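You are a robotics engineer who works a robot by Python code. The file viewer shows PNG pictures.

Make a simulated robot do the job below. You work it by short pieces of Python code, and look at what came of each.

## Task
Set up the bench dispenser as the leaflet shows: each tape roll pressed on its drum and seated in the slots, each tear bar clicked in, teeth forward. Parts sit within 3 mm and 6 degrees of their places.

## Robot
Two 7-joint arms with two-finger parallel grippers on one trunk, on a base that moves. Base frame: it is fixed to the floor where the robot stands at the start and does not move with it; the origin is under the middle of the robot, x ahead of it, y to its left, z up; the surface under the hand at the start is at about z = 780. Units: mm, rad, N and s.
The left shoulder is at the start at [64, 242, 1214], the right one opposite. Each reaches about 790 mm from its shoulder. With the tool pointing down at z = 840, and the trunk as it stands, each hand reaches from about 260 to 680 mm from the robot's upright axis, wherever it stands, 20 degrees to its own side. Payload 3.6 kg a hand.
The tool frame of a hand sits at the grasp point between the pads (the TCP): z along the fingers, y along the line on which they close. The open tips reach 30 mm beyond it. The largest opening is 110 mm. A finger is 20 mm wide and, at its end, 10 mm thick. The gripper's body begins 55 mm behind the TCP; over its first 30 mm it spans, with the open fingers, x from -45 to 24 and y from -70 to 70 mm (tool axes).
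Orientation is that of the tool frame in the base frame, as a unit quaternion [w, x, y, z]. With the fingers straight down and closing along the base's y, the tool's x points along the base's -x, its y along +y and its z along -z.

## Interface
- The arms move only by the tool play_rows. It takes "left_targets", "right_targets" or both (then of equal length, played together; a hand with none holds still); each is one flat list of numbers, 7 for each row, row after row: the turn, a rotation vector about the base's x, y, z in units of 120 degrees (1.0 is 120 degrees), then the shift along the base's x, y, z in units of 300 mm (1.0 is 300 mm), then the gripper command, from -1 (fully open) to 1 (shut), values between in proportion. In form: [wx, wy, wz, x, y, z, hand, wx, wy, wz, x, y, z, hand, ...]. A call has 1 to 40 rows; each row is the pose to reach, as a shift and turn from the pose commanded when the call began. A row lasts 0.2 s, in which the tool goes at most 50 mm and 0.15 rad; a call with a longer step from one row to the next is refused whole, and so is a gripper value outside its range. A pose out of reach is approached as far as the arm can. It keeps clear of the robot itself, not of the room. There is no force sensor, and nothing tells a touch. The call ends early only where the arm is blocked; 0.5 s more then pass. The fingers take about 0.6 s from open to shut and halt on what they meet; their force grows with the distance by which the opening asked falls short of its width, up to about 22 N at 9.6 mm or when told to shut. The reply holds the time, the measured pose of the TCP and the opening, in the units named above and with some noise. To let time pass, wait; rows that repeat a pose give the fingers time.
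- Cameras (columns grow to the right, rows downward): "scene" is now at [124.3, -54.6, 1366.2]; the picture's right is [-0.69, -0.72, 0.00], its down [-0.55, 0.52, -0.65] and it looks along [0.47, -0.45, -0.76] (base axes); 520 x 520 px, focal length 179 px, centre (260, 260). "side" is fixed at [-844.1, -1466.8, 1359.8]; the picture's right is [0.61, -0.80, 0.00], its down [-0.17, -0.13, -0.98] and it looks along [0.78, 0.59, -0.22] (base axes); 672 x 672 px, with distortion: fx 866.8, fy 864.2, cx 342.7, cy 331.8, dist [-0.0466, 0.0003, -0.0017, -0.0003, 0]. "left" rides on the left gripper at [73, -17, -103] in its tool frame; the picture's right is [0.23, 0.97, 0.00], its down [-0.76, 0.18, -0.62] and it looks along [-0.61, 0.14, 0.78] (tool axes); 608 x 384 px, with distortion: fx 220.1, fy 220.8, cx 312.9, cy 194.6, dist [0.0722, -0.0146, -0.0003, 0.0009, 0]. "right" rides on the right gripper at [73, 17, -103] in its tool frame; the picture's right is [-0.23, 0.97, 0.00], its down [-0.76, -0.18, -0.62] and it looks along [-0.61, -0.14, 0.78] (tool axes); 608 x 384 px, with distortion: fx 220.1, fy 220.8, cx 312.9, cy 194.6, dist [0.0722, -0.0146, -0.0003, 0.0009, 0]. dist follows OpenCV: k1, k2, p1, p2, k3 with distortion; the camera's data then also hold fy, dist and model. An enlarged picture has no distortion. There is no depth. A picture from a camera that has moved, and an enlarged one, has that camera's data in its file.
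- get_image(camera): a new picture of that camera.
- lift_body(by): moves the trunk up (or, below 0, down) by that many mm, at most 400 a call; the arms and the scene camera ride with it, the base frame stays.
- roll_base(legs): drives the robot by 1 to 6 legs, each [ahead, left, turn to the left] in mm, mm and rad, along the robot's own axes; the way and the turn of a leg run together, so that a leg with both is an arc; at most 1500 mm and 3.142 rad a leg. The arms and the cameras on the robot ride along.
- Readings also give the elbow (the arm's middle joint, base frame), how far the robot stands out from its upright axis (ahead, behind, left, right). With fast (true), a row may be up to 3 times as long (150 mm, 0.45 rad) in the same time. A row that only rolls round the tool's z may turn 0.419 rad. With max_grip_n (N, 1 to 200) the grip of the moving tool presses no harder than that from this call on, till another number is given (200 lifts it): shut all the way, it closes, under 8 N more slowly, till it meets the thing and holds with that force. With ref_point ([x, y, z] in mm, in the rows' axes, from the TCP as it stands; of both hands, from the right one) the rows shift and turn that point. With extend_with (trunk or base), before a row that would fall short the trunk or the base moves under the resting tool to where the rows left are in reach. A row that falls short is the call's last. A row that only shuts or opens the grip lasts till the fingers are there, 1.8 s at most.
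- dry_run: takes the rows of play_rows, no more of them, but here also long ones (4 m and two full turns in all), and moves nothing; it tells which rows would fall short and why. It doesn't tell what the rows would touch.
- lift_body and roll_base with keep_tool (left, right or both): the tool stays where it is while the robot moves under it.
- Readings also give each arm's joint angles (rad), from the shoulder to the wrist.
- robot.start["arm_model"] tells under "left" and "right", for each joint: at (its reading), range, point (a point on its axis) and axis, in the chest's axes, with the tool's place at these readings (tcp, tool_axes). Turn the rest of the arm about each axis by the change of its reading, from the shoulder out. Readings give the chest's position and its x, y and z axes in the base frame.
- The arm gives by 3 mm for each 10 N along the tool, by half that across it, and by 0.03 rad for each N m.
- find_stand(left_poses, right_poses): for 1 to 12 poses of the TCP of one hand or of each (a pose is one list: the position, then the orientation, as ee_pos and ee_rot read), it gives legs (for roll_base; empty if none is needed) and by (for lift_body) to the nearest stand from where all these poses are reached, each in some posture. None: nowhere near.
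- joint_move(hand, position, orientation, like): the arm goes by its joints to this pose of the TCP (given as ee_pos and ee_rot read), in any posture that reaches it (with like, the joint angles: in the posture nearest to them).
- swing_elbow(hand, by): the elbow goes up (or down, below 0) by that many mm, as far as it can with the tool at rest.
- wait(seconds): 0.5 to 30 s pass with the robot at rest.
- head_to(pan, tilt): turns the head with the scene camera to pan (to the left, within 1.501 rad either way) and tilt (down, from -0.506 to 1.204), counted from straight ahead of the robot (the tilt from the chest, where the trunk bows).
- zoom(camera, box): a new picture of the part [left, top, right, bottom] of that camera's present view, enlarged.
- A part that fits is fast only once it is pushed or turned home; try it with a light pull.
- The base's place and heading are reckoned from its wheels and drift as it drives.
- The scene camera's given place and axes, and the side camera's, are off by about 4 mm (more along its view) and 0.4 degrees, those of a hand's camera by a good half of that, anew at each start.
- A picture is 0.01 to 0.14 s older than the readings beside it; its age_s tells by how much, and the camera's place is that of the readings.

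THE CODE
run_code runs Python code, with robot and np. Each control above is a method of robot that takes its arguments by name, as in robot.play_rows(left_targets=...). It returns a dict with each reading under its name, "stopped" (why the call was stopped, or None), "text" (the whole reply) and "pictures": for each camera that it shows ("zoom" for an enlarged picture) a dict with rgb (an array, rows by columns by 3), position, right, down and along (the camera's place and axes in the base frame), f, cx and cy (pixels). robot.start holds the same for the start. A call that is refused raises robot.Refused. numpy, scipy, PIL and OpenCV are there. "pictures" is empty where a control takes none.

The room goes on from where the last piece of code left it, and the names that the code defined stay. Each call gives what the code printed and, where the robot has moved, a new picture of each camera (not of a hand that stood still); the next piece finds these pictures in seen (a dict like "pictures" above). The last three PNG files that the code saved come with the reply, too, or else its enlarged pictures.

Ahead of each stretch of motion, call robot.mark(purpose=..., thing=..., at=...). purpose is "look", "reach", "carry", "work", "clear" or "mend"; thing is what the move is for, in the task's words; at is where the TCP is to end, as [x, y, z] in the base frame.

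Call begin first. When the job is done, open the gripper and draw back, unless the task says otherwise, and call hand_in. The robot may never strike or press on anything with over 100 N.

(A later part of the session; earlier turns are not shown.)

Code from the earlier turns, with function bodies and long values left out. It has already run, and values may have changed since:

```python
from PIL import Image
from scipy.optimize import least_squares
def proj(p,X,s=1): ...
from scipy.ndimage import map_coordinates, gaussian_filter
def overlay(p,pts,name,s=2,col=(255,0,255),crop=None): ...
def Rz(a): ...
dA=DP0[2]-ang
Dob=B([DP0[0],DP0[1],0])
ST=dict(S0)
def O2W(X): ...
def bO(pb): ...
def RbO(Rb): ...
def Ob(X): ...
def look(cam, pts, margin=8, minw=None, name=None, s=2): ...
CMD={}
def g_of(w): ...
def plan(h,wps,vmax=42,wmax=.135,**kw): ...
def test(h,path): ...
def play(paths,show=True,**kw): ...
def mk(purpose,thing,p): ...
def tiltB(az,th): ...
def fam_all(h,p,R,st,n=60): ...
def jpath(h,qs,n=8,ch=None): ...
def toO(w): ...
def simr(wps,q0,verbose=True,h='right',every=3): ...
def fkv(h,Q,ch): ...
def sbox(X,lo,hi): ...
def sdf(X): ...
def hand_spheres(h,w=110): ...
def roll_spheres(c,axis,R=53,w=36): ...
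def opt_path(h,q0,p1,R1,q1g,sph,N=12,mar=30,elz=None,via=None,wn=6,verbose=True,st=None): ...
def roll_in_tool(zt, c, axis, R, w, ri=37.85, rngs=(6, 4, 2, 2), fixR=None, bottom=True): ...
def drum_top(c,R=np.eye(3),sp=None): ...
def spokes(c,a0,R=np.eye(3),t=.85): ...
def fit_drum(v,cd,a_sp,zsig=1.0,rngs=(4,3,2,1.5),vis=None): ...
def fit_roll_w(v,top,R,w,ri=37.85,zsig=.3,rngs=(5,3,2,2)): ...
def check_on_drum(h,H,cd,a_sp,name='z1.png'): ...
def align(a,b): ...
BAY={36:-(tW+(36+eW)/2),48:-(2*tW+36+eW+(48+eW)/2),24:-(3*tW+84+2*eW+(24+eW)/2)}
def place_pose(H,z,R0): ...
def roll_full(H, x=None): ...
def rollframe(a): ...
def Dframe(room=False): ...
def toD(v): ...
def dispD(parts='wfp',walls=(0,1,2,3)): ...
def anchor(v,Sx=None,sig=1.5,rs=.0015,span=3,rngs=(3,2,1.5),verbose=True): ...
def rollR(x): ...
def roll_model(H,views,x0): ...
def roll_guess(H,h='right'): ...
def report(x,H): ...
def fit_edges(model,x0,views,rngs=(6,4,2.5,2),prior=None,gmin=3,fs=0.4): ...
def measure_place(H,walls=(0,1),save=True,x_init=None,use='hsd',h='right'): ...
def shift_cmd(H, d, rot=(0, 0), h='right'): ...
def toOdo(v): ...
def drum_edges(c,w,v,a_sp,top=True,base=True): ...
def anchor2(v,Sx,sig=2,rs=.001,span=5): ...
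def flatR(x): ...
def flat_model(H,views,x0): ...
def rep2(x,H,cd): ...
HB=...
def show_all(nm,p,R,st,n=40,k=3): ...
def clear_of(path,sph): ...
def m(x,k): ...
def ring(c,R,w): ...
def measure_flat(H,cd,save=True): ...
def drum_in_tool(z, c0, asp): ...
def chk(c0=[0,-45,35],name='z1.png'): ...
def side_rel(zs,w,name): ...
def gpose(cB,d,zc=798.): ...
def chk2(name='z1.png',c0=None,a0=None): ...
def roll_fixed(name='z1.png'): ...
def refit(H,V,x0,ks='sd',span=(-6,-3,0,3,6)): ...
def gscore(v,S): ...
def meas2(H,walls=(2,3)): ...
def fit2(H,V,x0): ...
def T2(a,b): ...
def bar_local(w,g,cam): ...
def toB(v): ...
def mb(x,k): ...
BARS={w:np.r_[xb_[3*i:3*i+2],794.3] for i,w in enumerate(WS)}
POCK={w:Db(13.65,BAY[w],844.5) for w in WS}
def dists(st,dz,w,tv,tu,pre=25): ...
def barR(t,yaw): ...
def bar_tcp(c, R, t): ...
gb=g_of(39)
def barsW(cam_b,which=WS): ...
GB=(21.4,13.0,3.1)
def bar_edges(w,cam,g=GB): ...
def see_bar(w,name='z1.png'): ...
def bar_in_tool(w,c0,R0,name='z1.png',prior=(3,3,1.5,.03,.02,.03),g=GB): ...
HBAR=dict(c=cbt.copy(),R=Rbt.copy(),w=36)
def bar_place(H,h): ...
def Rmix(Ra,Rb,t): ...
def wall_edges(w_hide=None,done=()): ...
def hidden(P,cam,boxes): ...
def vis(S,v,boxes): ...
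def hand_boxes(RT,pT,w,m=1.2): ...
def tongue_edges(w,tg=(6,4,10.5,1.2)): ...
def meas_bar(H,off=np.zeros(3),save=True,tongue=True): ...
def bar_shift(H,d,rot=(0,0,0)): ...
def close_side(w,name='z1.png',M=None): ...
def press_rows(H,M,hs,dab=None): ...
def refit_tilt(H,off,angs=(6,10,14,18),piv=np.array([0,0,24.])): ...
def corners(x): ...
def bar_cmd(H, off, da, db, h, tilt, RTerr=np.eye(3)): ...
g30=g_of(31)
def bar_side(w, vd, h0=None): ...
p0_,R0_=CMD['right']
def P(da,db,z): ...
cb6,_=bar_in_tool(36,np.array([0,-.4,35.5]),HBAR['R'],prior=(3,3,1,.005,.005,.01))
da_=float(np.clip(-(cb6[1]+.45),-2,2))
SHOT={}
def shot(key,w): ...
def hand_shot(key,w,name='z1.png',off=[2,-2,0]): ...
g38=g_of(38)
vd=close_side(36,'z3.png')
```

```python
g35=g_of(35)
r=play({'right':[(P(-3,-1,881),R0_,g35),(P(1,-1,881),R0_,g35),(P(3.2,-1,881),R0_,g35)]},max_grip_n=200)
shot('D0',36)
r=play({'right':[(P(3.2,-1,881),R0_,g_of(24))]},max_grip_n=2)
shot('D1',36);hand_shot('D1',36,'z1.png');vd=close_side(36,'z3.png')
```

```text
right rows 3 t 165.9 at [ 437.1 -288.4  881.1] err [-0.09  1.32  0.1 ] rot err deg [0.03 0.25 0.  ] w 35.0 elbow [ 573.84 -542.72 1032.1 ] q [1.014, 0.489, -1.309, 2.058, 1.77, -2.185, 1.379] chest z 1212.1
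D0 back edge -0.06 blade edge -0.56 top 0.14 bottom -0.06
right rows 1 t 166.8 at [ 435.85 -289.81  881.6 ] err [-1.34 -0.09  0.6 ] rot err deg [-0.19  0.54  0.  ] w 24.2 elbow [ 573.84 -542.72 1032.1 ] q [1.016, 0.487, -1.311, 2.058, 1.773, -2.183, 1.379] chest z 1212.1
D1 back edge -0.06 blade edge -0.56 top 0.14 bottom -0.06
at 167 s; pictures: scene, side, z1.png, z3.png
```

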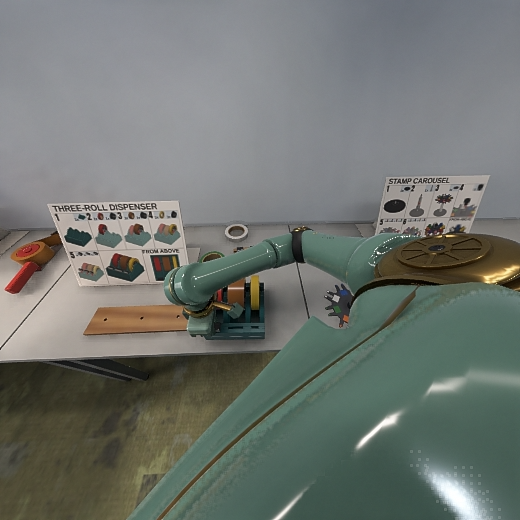

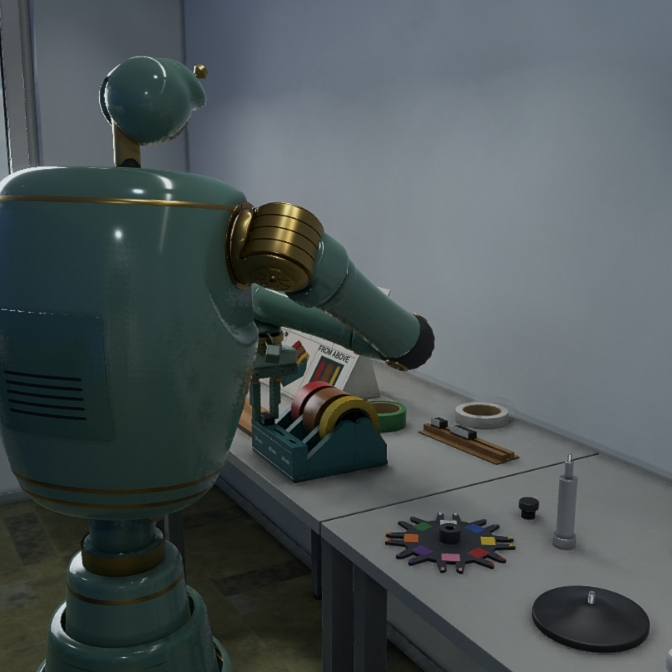

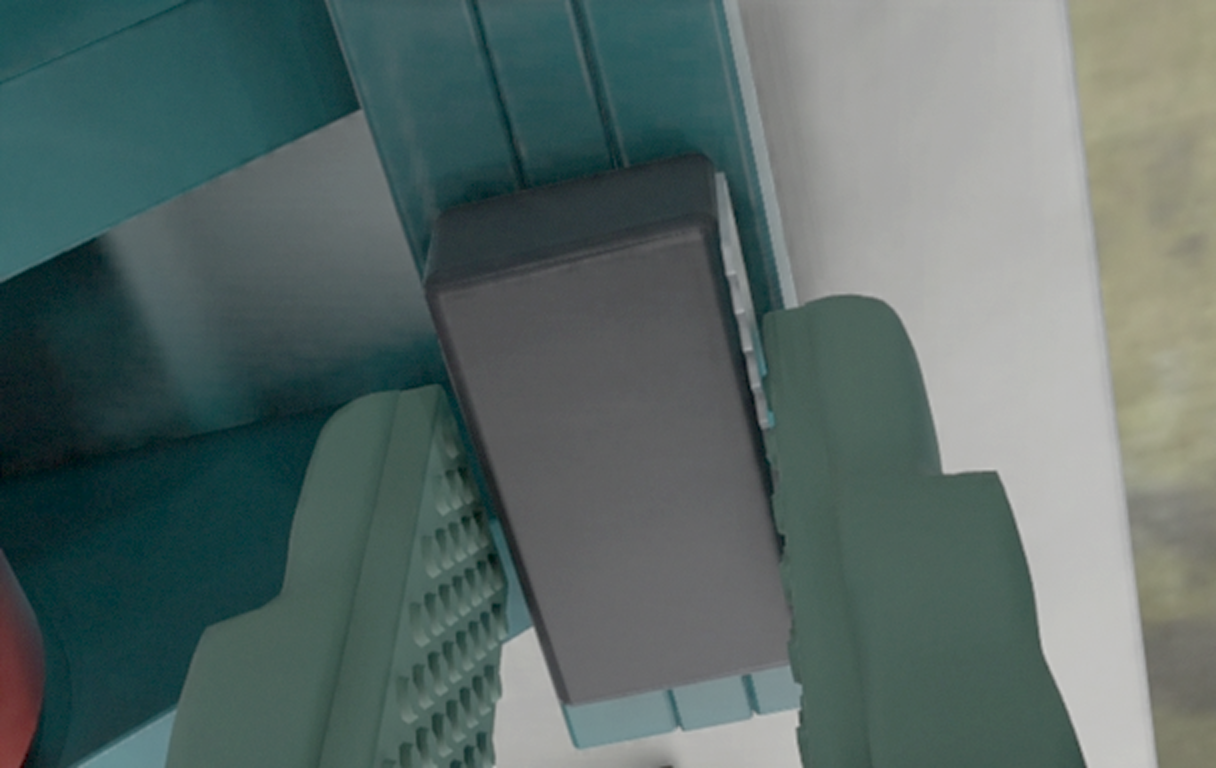

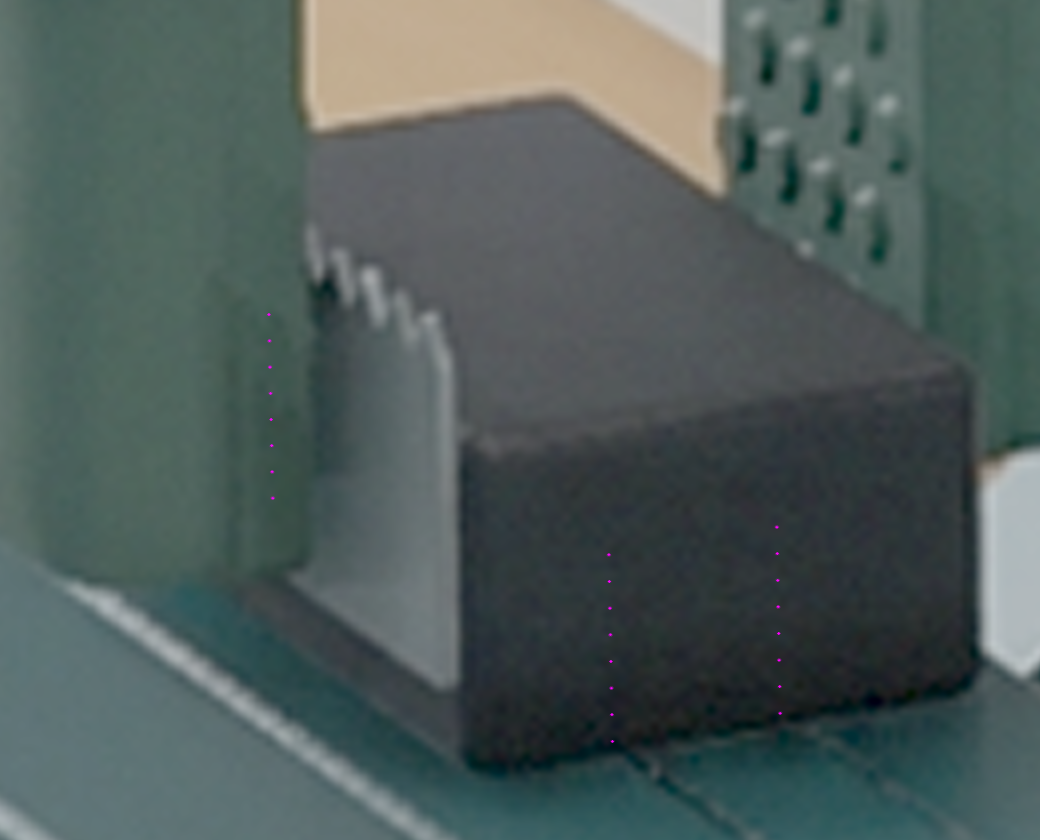

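```python
def shift_of(k0,k1,box):
    a=SHOT[k0]['rgb'].mean(2).astype(np.float32);b=SHOT[k1]['rgb'].mean(2).astype(np.float32);x0,y0,x1,y1=box
    ys,xs=np.mgrid[y0:y1,x0:x1];A=a[y0:y1,x0:x1]
    best=min(((dx,dy) for dx in range(-22,23) for dy in range(-8,9)),key=lambda d:np.std(b[y0+d[1]:y1+d[1],x0+d[0]:x1+d[0]]-A))
    s=least_squares(lambda d:(map_coordinates(b,[ys+d[1],xs+d[0]],order=3)-A-d[2]).ravel(),[*best,0.]);return (s.x[:2]/3.28).round(2)
for k0,k1 in(('A','B'),('C0','C1'),('C1','D0'),('D0','D1')):
    print(k0,k1,'gripper body mm',shift_of(k0,k1,(370,25,465,90)),'bar',shift_of(k0,k1,(272,345,352,392)))
Image.fromarray(np.concatenate([SHOT[k]['rgb'][:420,170:500] for k in('C0','C1','D0','D1')],1).astype(np.uint8)).save('z1.png')
```

```text
A B gripper body mm [-2.59 -2.62] bar [-0.42 -0.03]
C0 C1 gripper body mm [ 0.82 -0.33] bar [-0.03 -0.02]
C1 D0 gripper body mm [3.85 0.29] bar [-0.02  0.01]
D0 D1 gripper body mm [-0.5   0.09] bar [ 0. -0.]
at 167 s; pictures: z1.png
```

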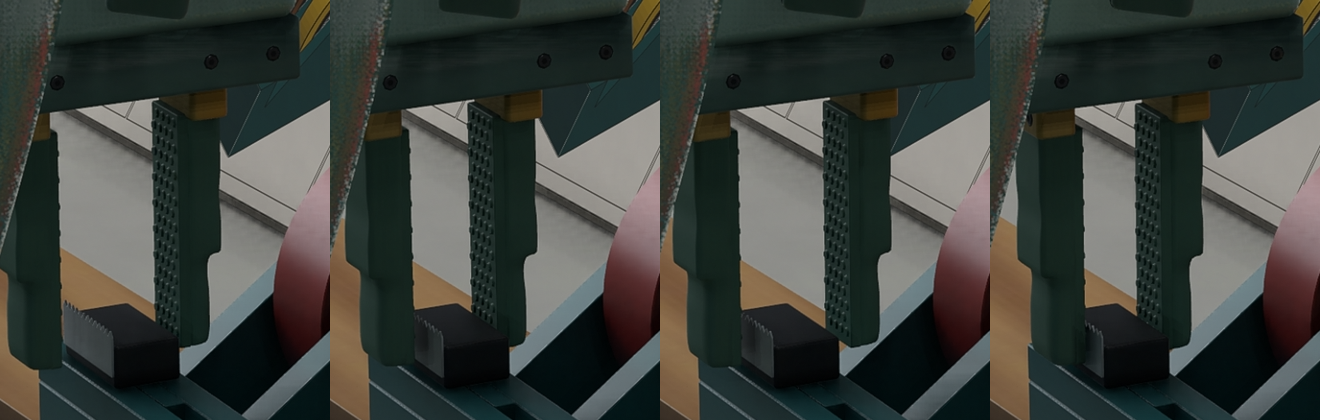

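```python
DONE=[36];TILT={48:0,24:-10}
OFFP=np.array([-2.1,0.4,0])   # commanded minus true at the rail
def to_bar(w,lift_first):
    t_=TILT[w];Rb_=barR(t_,np.radians(5.55));pg_=bar_tcp(BARS[w]+OFFP,Rb_,t_)
    p0=Ob(CMD['right'][0]);R0=RbO(np.eye(3)).T@CMD['right'][1];pre=pg_+[0,0,36];wps=[]
    if lift_first: wps.append((np.r_[p0[:2],p0[2]+26],R0,gb))
    def mid(u,z,f): s=(u-p0[0])/(pre[0]-p0[0]);return (np.array([u,p0[1]+s*(pre[1]-p0[1]),z]),Rmix(R0,Rb_,f),gb)
    wps+=[mid(p0[0]+28,945,.05),mid(520,964,.2),mid(610,958,.5),mid(740,905,.9),(pre,Rb_,gb)]
    return wps,pg_,Rb_
wps,pg48,Rb48=to_bar(48,True)
path=plan('right',toO(wps),vmax=44);path=[(p,R_,gb) for p,R_,g in path];cl=clear_of(path,hand_spheres('right',39));t_=test('right',path);print(t_,cl)
mk('clear','36 mm tear bar',bO(wps[0][0]))
r=play({'right':[(P(2,-1,881),R0_,gb)]},max_grip_n=200)
if 'every row' in t_[1] and min(cl[1:])>10:
    mk('reach','48 mm tear bar',bO(pg48))
    r=play({'right':path})
    xbar=see_bar(48);shot('E',36)
```

```text
(12, 'every row is in reach') [12, 0, 18, 24, 22, 18, 17, 43, 72, 53, 28, 18]
right rows 1 t 167.4 at [ 437.66 -289.47  880.1 ] err [ 1.68  0.22 -0.9 ] rot err deg [-0.16 -0.03 -0.09] w 39.3 elbow [ 574.47 -542.66 1030.7 ] q [1.019, 0.485, -1.314, 2.056, 1.77, -2.189, 1.384] chest z 1212.1
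at 167 s; pictures: scene, right, side
```

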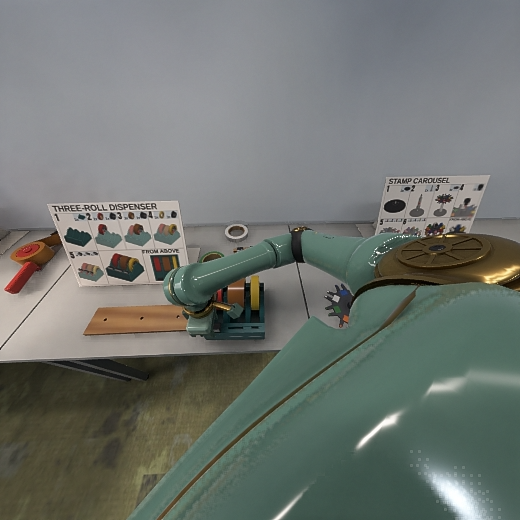

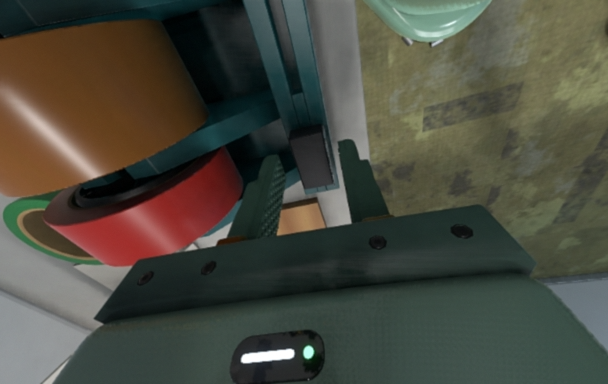

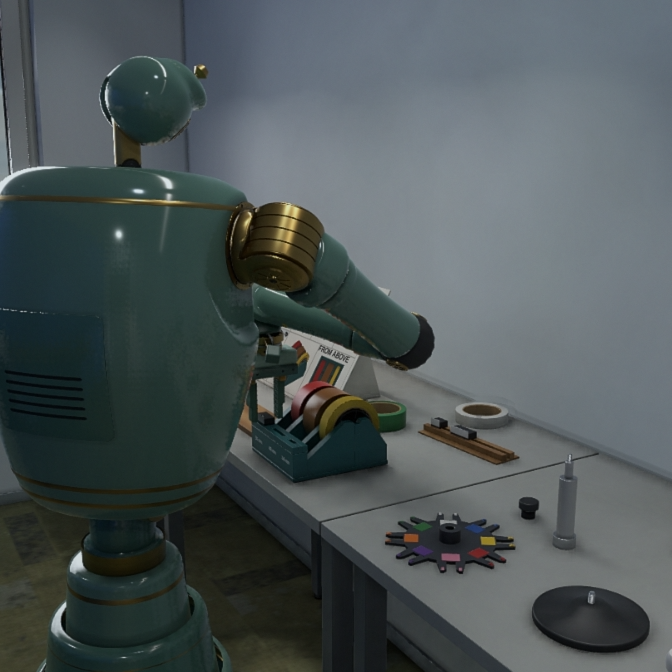

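```python
def sdf2(X):
    Y=(X-Dob)@Rz(dA);rr=np.hypot(Y[...,0]-125.1,Y[...,2]-852.4)-55;bb_=np.maximum(Y[...,1]+10,-170-Y[...,1])
    L=[np.hypot(np.maximum(rr,0),np.maximum(bb_,0))+np.minimum(np.maximum(rr,bb_),0),sbox(Y,[0,-182,700],[28,0,845]),sbox(Y,[85,-182,700],[165,0,873]),sbox(X,[770,-545,700],[825,-320,812]),X[...,2]-778]
    return np.minimum.reduce(L)
def clear2(path,sph):
    sc=np.array([s[0] for s in sph],float);sr=np.array([s[1] for s in sph]);p0,R0=CMD['right'];out=[]
    for p,R_,g in path:
        out.append(round(min(float((sdf2(np.array([Ob(p0+(p-p0)*t+R_@c) for c in sc]))-sr).min()) for t in(.5,1))));p0=p
    return out
wps,pg48,Rb48=to_bar(48,True)
path=plan('right',toO(wps),vmax=44);path=[(p,R_,gb) for p,R_,g in path];cl=clear2(path,hand_spheres('right',39));t_=test('right',path);print(t_,cl,[Ob(p).round().tolist() for p,_,_ in path[:3]])
if 'every row' in t_[1] and min(cl[1:])>12:
    mk('reach','48 mm tear bar',bO(pg48))
    r=play({'right':path})
    xbar=see_bar(48);shot('E',36)
```

```text
(12, 'every row is in reach') [19, 23, 23, 22, 23, 22, 31, 48, 71, 55, 30, 20] [[436.0, -290.0, 906.0], [456.0, -297.0, 939.0], [491.0, -310.0, 958.0]]
right rows 12 t 170.3 at [ 792.22 -419.6   864.1 ] err [-0.64  0.85  0.5 ] rot err deg [-0.14  0.22 -0.12] w 39.3 elbow [ 598.74 -633.22 1061.6 ] q [0.937, 0.777, -0.735, 1.206, 1.646, -1.955, -0.11] chest z 1212.0
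bar [ 795.18 -420.9   795.24] vs true [ 0.21 -0.05  0.14] yaw 5.128161407258372 (np.float64(0.023739755053820016), np.float64(0.9303482587064676), 201) cam [-20. -72. 170.]
E back edge -0.08 blade edge -0.56 top 0.16 bottom -0.06
at 170 s; pictures: scene, right, side, z1.png
```

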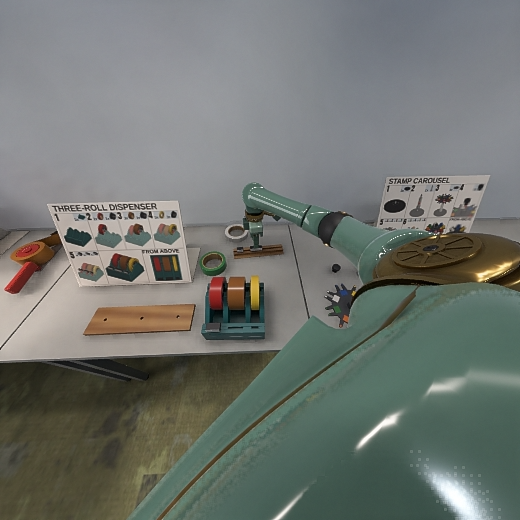

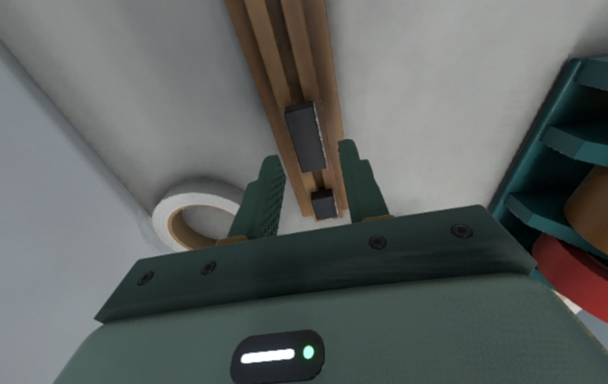

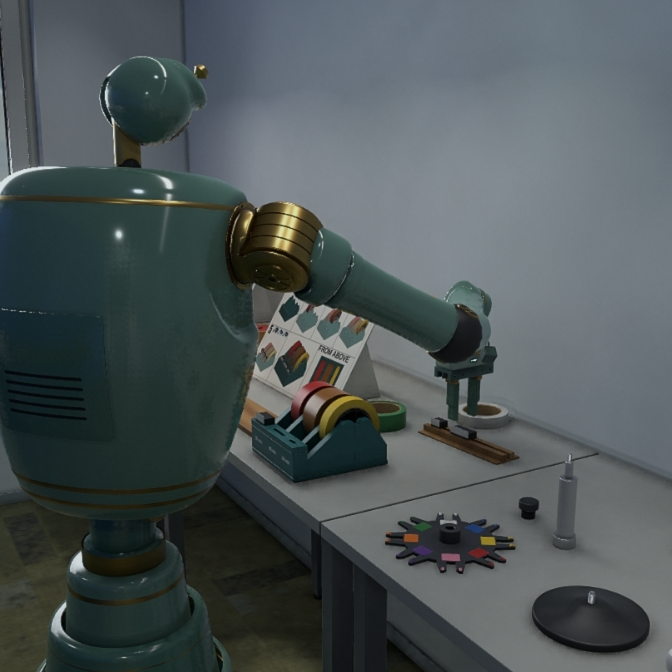

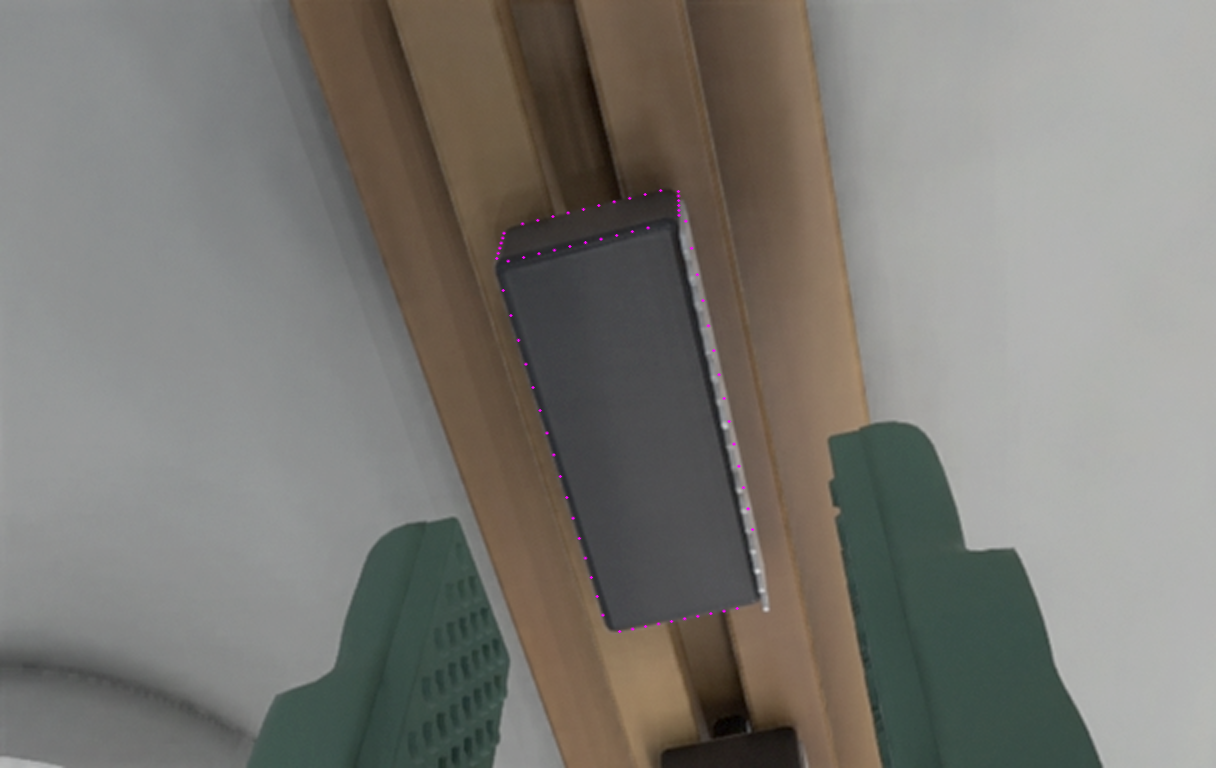

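```python
import inspect
print(GB,HB if 'HB' in globals() else None, HBAR)
xbar=see_bar(48)
```

```text
(21.4, 13.0, 3.1) {'c': array([12.96, -0.28,  8.94]), 'a': array([ 0.77,  0.01, -0.64]), 'R': 52.8, 'w': 48} {'c': array([-1.79, -0.44, 33.79]), 'R': array([[ 0., -1.,  0.],
       [-1.,  0.,  0.],
       [ 0.,  0., -1.]]), 'w': 36}
bar [ 795.21 -420.84  795.11] vs true [0.24 0.02 0.01] yaw 5.124342341903245 (np.float64(0.002398921721805891), np.float64(0.9356435643564357), 202) cam [-20. -72. 170.]
at 170 s; pictures: z1.png
```

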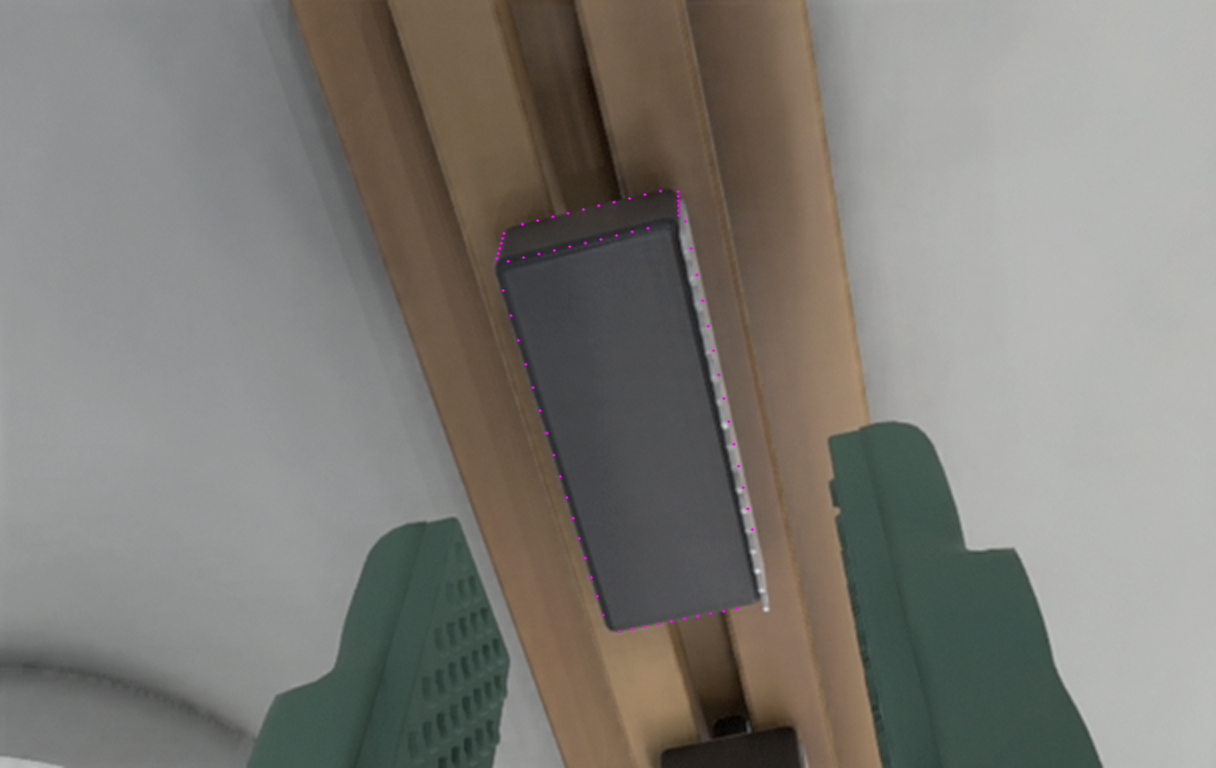

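```python
pg48=np.r_[xbar[:2]+[-.35,0],827.8]
path=plan('right',toO([(pg48,Rb48,gb)]),vmax=16)
print(test('right',path))
mk('reach','48 mm tear bar',path[-1][0])
r=play({'right':path})
R0=Rb48.T@Rz(np.radians(5.55))
c_,R_=bar_in_tool(48,np.array([0,-.3,32.7]),R0)
print(R0)
```

```text
(4, 'every row is in reach')
right rows 4 t 171.4 at [ 796.42 -420.53  829.  ] err [1.56 0.31 1.2 ] rot err deg [-0.14  0.22 -0.21] w 39.3 elbow [ 591.19 -620.9  1050.5 ] q [0.908, 0.731, -0.735, 1.105, 1.552, -1.84, -0.216] chest z 1212.0
bar in tool [-0.36  0.79 32.99] [-2.52 -2.97 -0.62] (np.float64(0.030263289824530724), np.float64(0.9901960784313726), 918)
[[ 0. -1.  0.]
 [-1.  0.  0.]
 [ 0.  0. -1.]]
at 171 s; pictures: scene, right, side, z1.png
```

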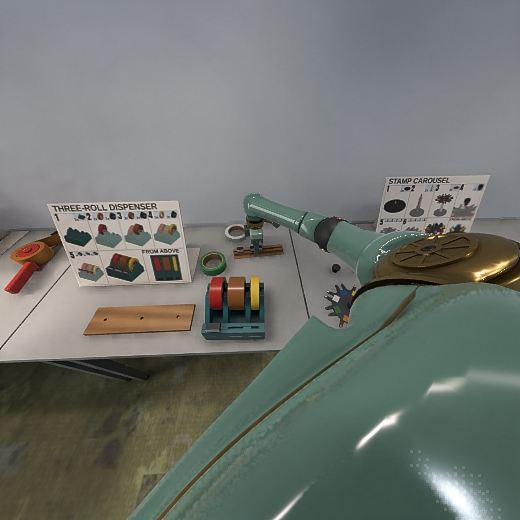

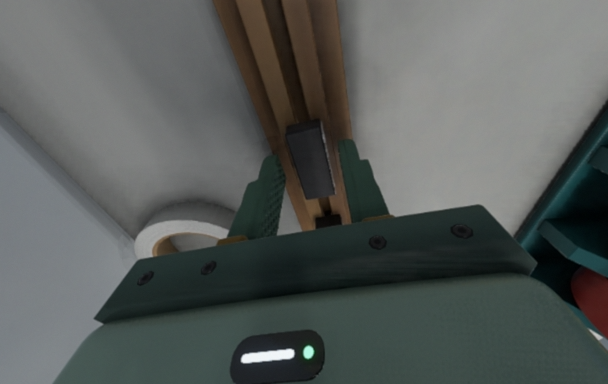

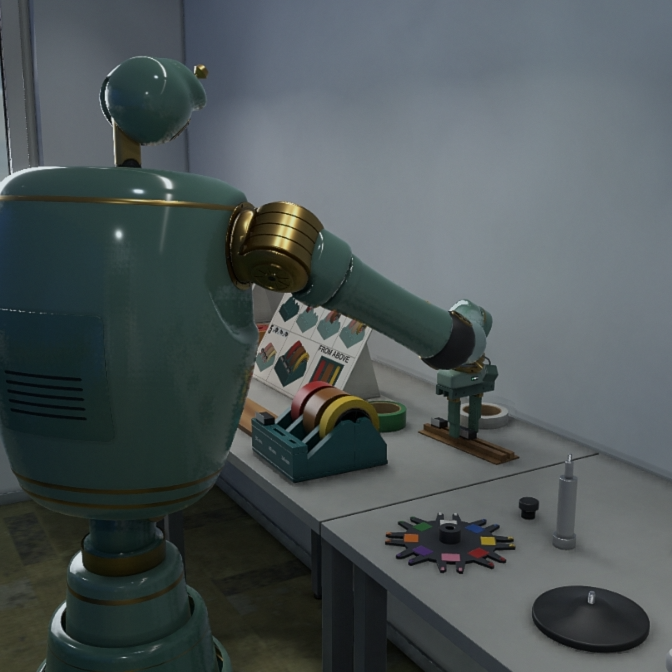

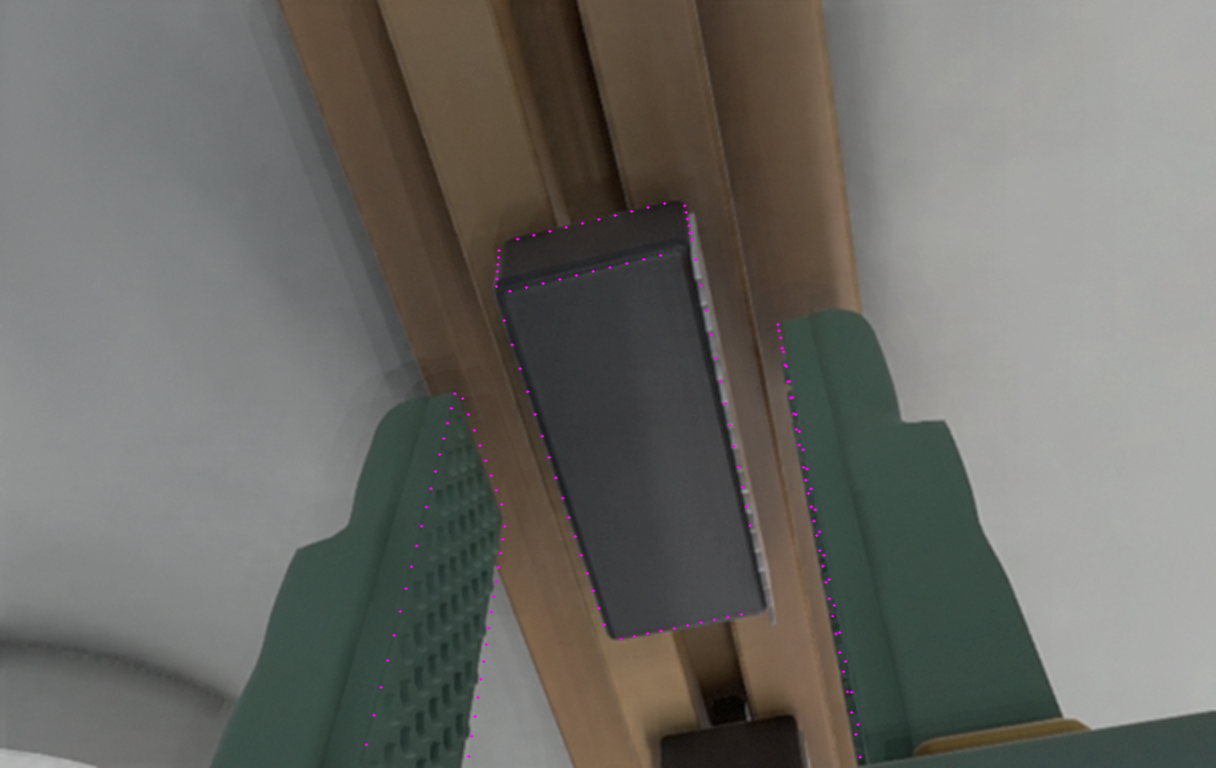

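```python
p,R=CMD['right']
r=play({'right':[(p,R,1.)]})
print(ST['right_gripper_width'])
if 19<ST['right_gripper_width']<24:
    path=plan('right',[(p+[0,0,12],R,1.),(p+[0,0,32],R,1.)],vmax=14)
    mk('carry','48 mm tear bar',bO(POCK[48]+[0,0,34]))
    r=play({'right':path})
    c_,R_=bar_in_tool(48,np.array([-.4,-.45,33.5]),R0)
    c_2,R_2=bar_in_tool(48,np.array([-.4,-.45,33.5]),R0,name='z2.png',prior=(3,3,1.5,.004,.01,.004))
```

```text
right rows 1 t 172.0 at [ 796.84 -420.24  829.4 ] err [1.98 0.6  1.6 ] rot err deg [-0.14  0.22 -0.21] w 21.8 elbow [ 591.19 -620.9  1050.5 ] q [0.909, 0.731, -0.735, 1.103, 1.553, -1.841, -0.216] chest z 1212.0
21.8
right rows 4 t 173.1 at [ 794.51 -420.37  861.  ] err [-0.35  0.47  1.2 ] rot err deg [-0.14  0.22 -0.21] w 21.8 elbow [ 594.99 -629.27 1060.9 ] q [0.935, 0.771, -0.731, 1.185, 1.63, -1.937, -0.133] chest z 1212.0
bar in tool [-0.17  0.04 32.33] [-2.19  0.8  -0.71] (np.float64(0.057958626452391776), np.float64(0.9912854030501089), 918)
bar in tool [-0.73 -0.33 33.31] [-0.11  0.11 -0.09] (np.float64(0.016706513805360153), np.float64(0.990174672489083), 916)
at 173 s; pictures: scene, right, side, z1.png, z2.png
```

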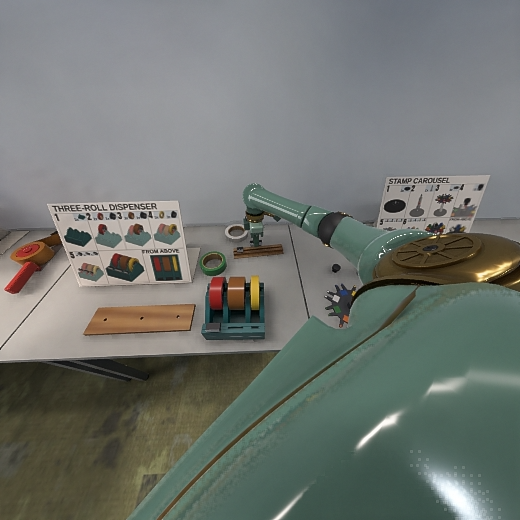

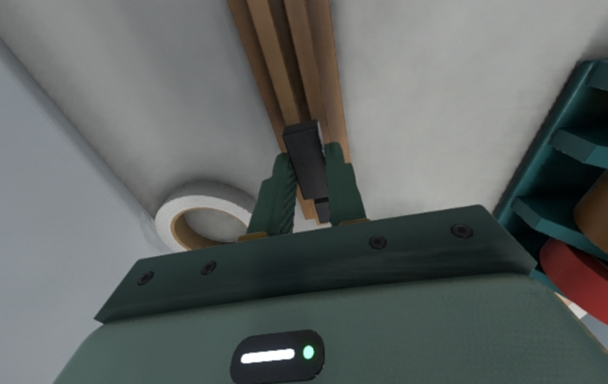

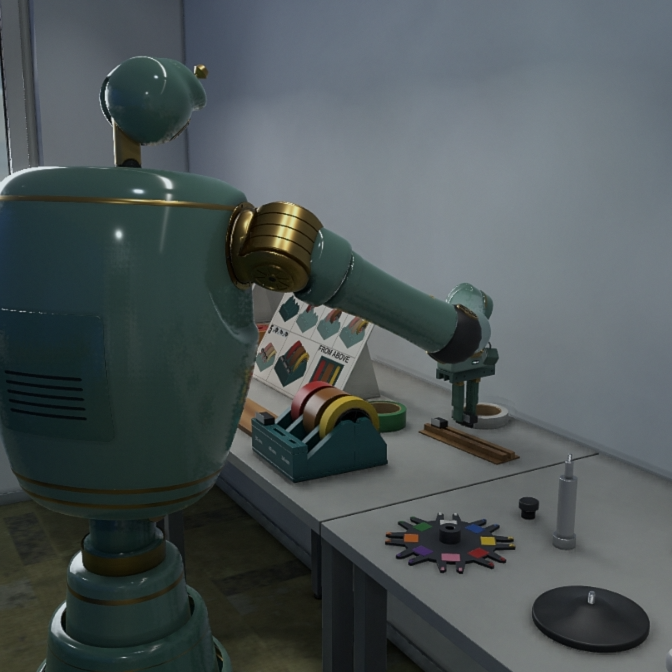

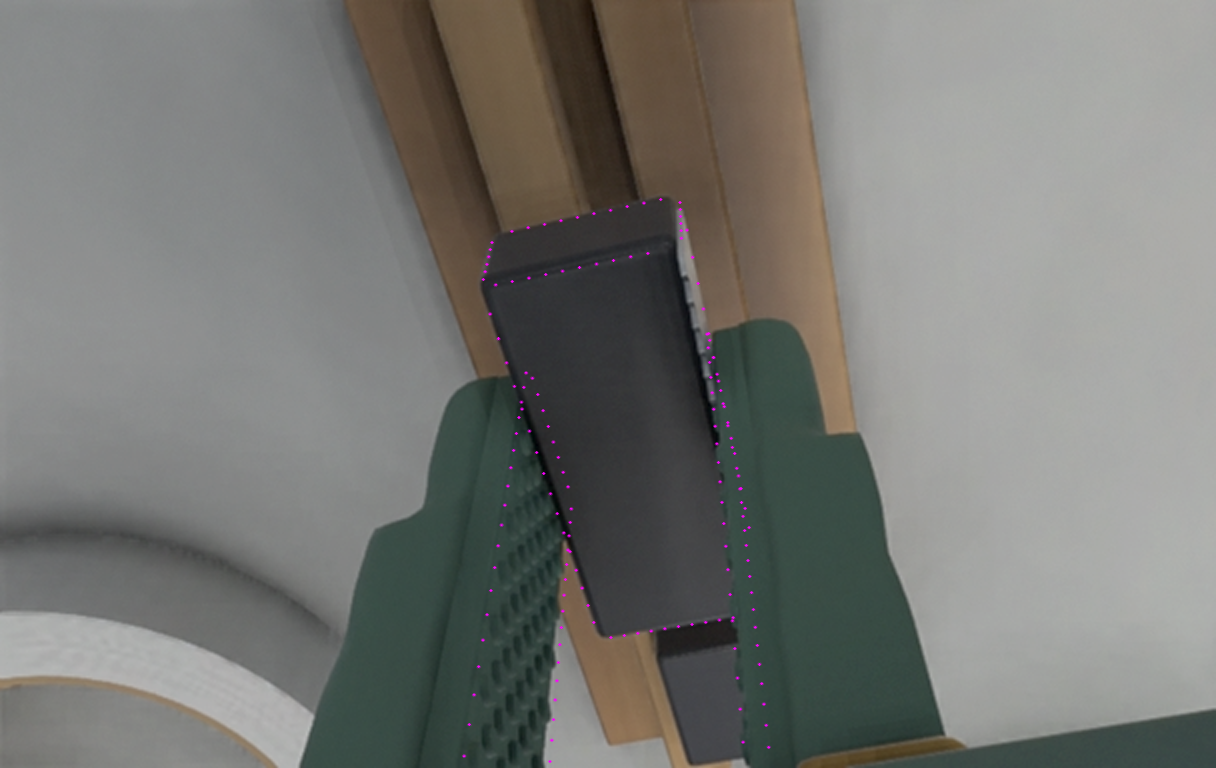

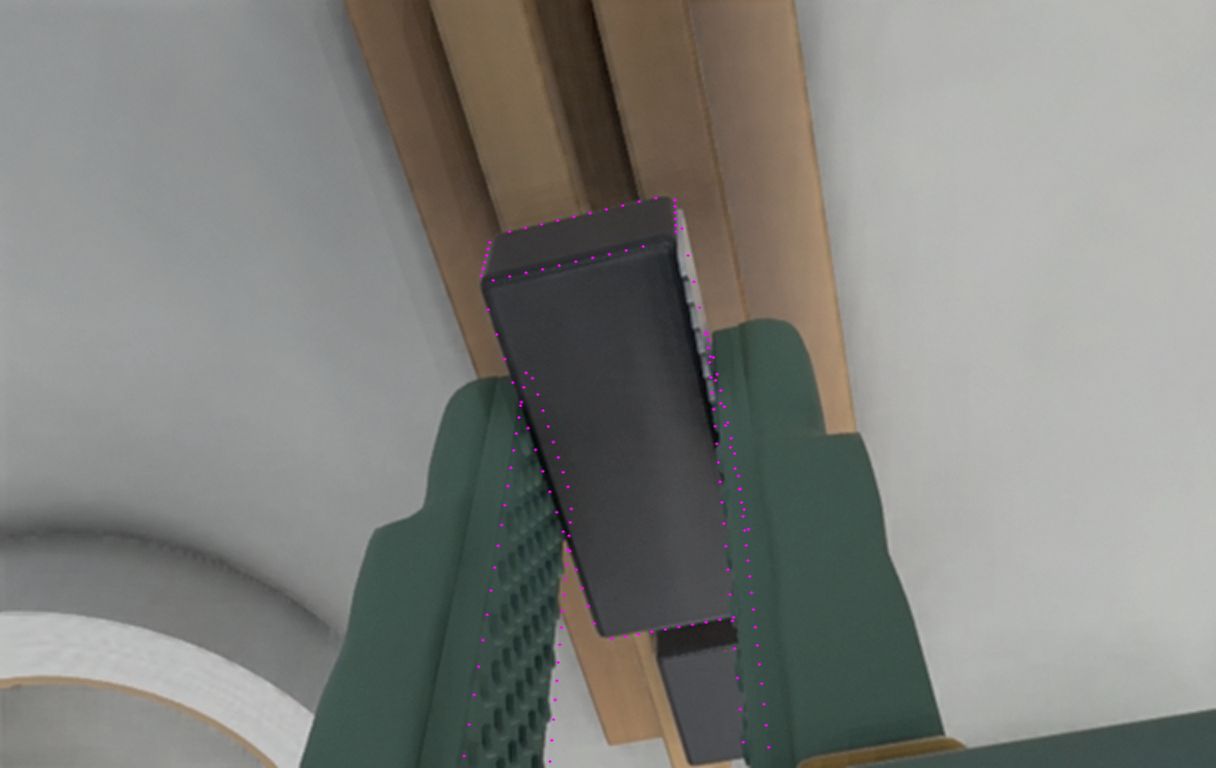

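```python
H=dict(c=np.array([-.7,-.35,33.3]),R=R0.copy(),w=48)
off=np.array([2.4,-2.4,.5])
pe,Re,_=bar_cmd(H,off,0,-.7,18.5,-6.5)
pp=Ob(pe);Rpp=RbO(np.eye(3)).T@Re;p0=Ob(CMD['right'][0])
print(pp,Rpp.round(2))
def mid(u,z,f): s=(u-p0[0])/(pp[0]-p0[0]);return (np.array([u,p0[1]+s*(pp[1]-p0[1]),z]),Rmix(Rb48,Rpp,f),1.)
wps=[mid(745,915,.1),mid(625,972,.45),mid(515,978,.8),(pp+[12,-2,40],Rpp,1.),(pp,Rpp,1.)]
path=plan('right',toO(wps))
print(test('right',path))
sphB=hand_spheres('right',22)+[(H['c']+H['R']@[0,b,z],12) for b in(-16,0,16) for z in(6,)]+[(H['c']+H['R']@[0,b,-6],5) for b in(-18,0,18)]
print(clear2(path,sphB))
q=simr(wps,ST['right_joint angles'],every=4)
```

```text
[ 431.65 -348.58  896.16] [[-0.03 -1.   -0.  ]
 [-0.99  0.03 -0.11]
 [ 0.11 -0.   -0.99]]
(12, 'every row is in reach')
[13, 38, 72, 79, 60, 41, 26, 24, 30, 38, 21, 5]
[ 780. -418.  879.] [-0. -0. -1.] [ 0.93  0.81 -0.74  1.3   1.7  -2.01 -0.02] e 0 wr [ 781. -417. 1069.] el [ 598. -642. 1067.] lf 208 to 170
[ 709. -404.  940.] [ 0. -0. -1.] [ 0.99  0.92 -0.83  1.68  1.95 -2.21  0.43] e 0 wr [ 709. -399. 1129.] el [ 605. -667. 1091.] lf 206 to 179
[ 622. -386.  972.] [ 0.  -0.1 -1. ] [ 1.12  0.94 -1.01  1.98  2.15 -2.3   0.88] e 0 wr [ 622. -377. 1162.] el [ 614. -662. 1112.] lf 234 to 183
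[ 529. -368.  978.] [-0.  -0.1 -1. ] [ 1.25  0.83 -1.21  2.19  2.24 -2.32  1.29] e 0 wr [ 529. -352. 1167.] el [ 622. -622. 1120.] lf 280 to 180
[ 447. -351.  941.] [-0.  -0.1 -1. ] [ 1.22  0.64 -1.37  2.26  2.13 -2.29  1.58] e 0 wr [ 447. -330. 1129.] el [ 611. -566. 1092.] lf 313 to 134
[ 432. -349.  896.] [-0.  -0.1 -1. ] [ 1.08  0.59 -1.39  2.21  1.96 -2.28  1.55] e 0 wr [ 432. -327. 1085.] el [ 593. -566. 1055.] lf 304 to 121
at 173 s; pictures: scene, side
```

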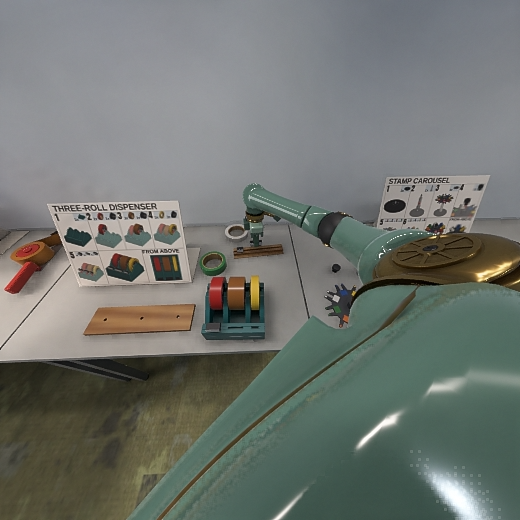

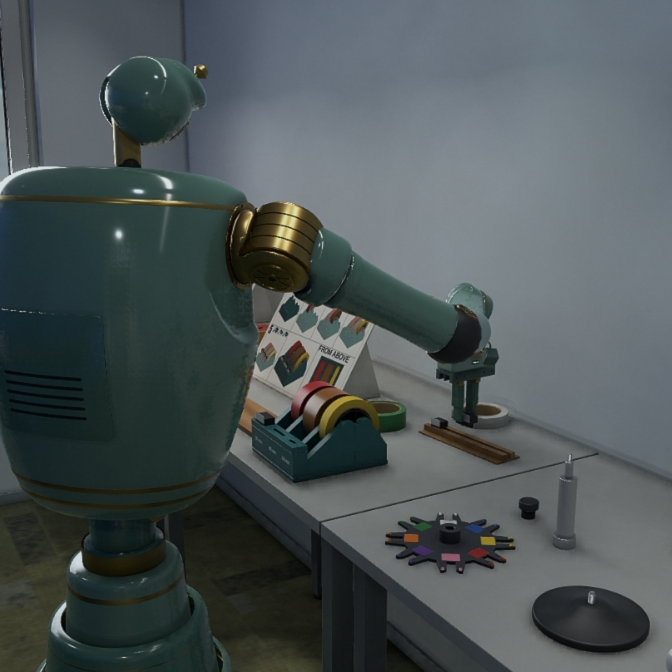

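```python
print(test('right',path+plan('right',[(path[-1][0],path[-1][1],1.)])[:0]+[bar_cmd(H,off,0,0,8,-3),bar_cmd(H,off,0,0,0,0)]))
mk('carry','48 mm tear bar',bar_cmd(H,off,0,0,0,0)[0])
r=play({'right':path})
mb=meas_bar(H,off)
```

```text
(14, 'every row is in reach')
right rows 12 t 176.0 at [ 430.82 -350.26  897.6 ] err [-0.83 -1.67  1.44] rot err deg [ 0.21  0.35 -0.15] w 21.8 elbow [ 596.48 -567.4  1056.7 ] q [1.093, 0.606, -1.393, 2.229, 1.962, -2.262, 1.55] chest z 1211.3
da -1.85 db -0.88 h 19.77  tip da -1.92 db -1.96  rot [-5.64  0.34 -0.41] in tool [-1.19 -0.36 33.47] true-cmd [ 0.76 -3.24  2.01] inset 0.27 [   0.02    0.97 2073.  ]
at 176 s; pictures: scene, right, side, z1.png, z2.png
```

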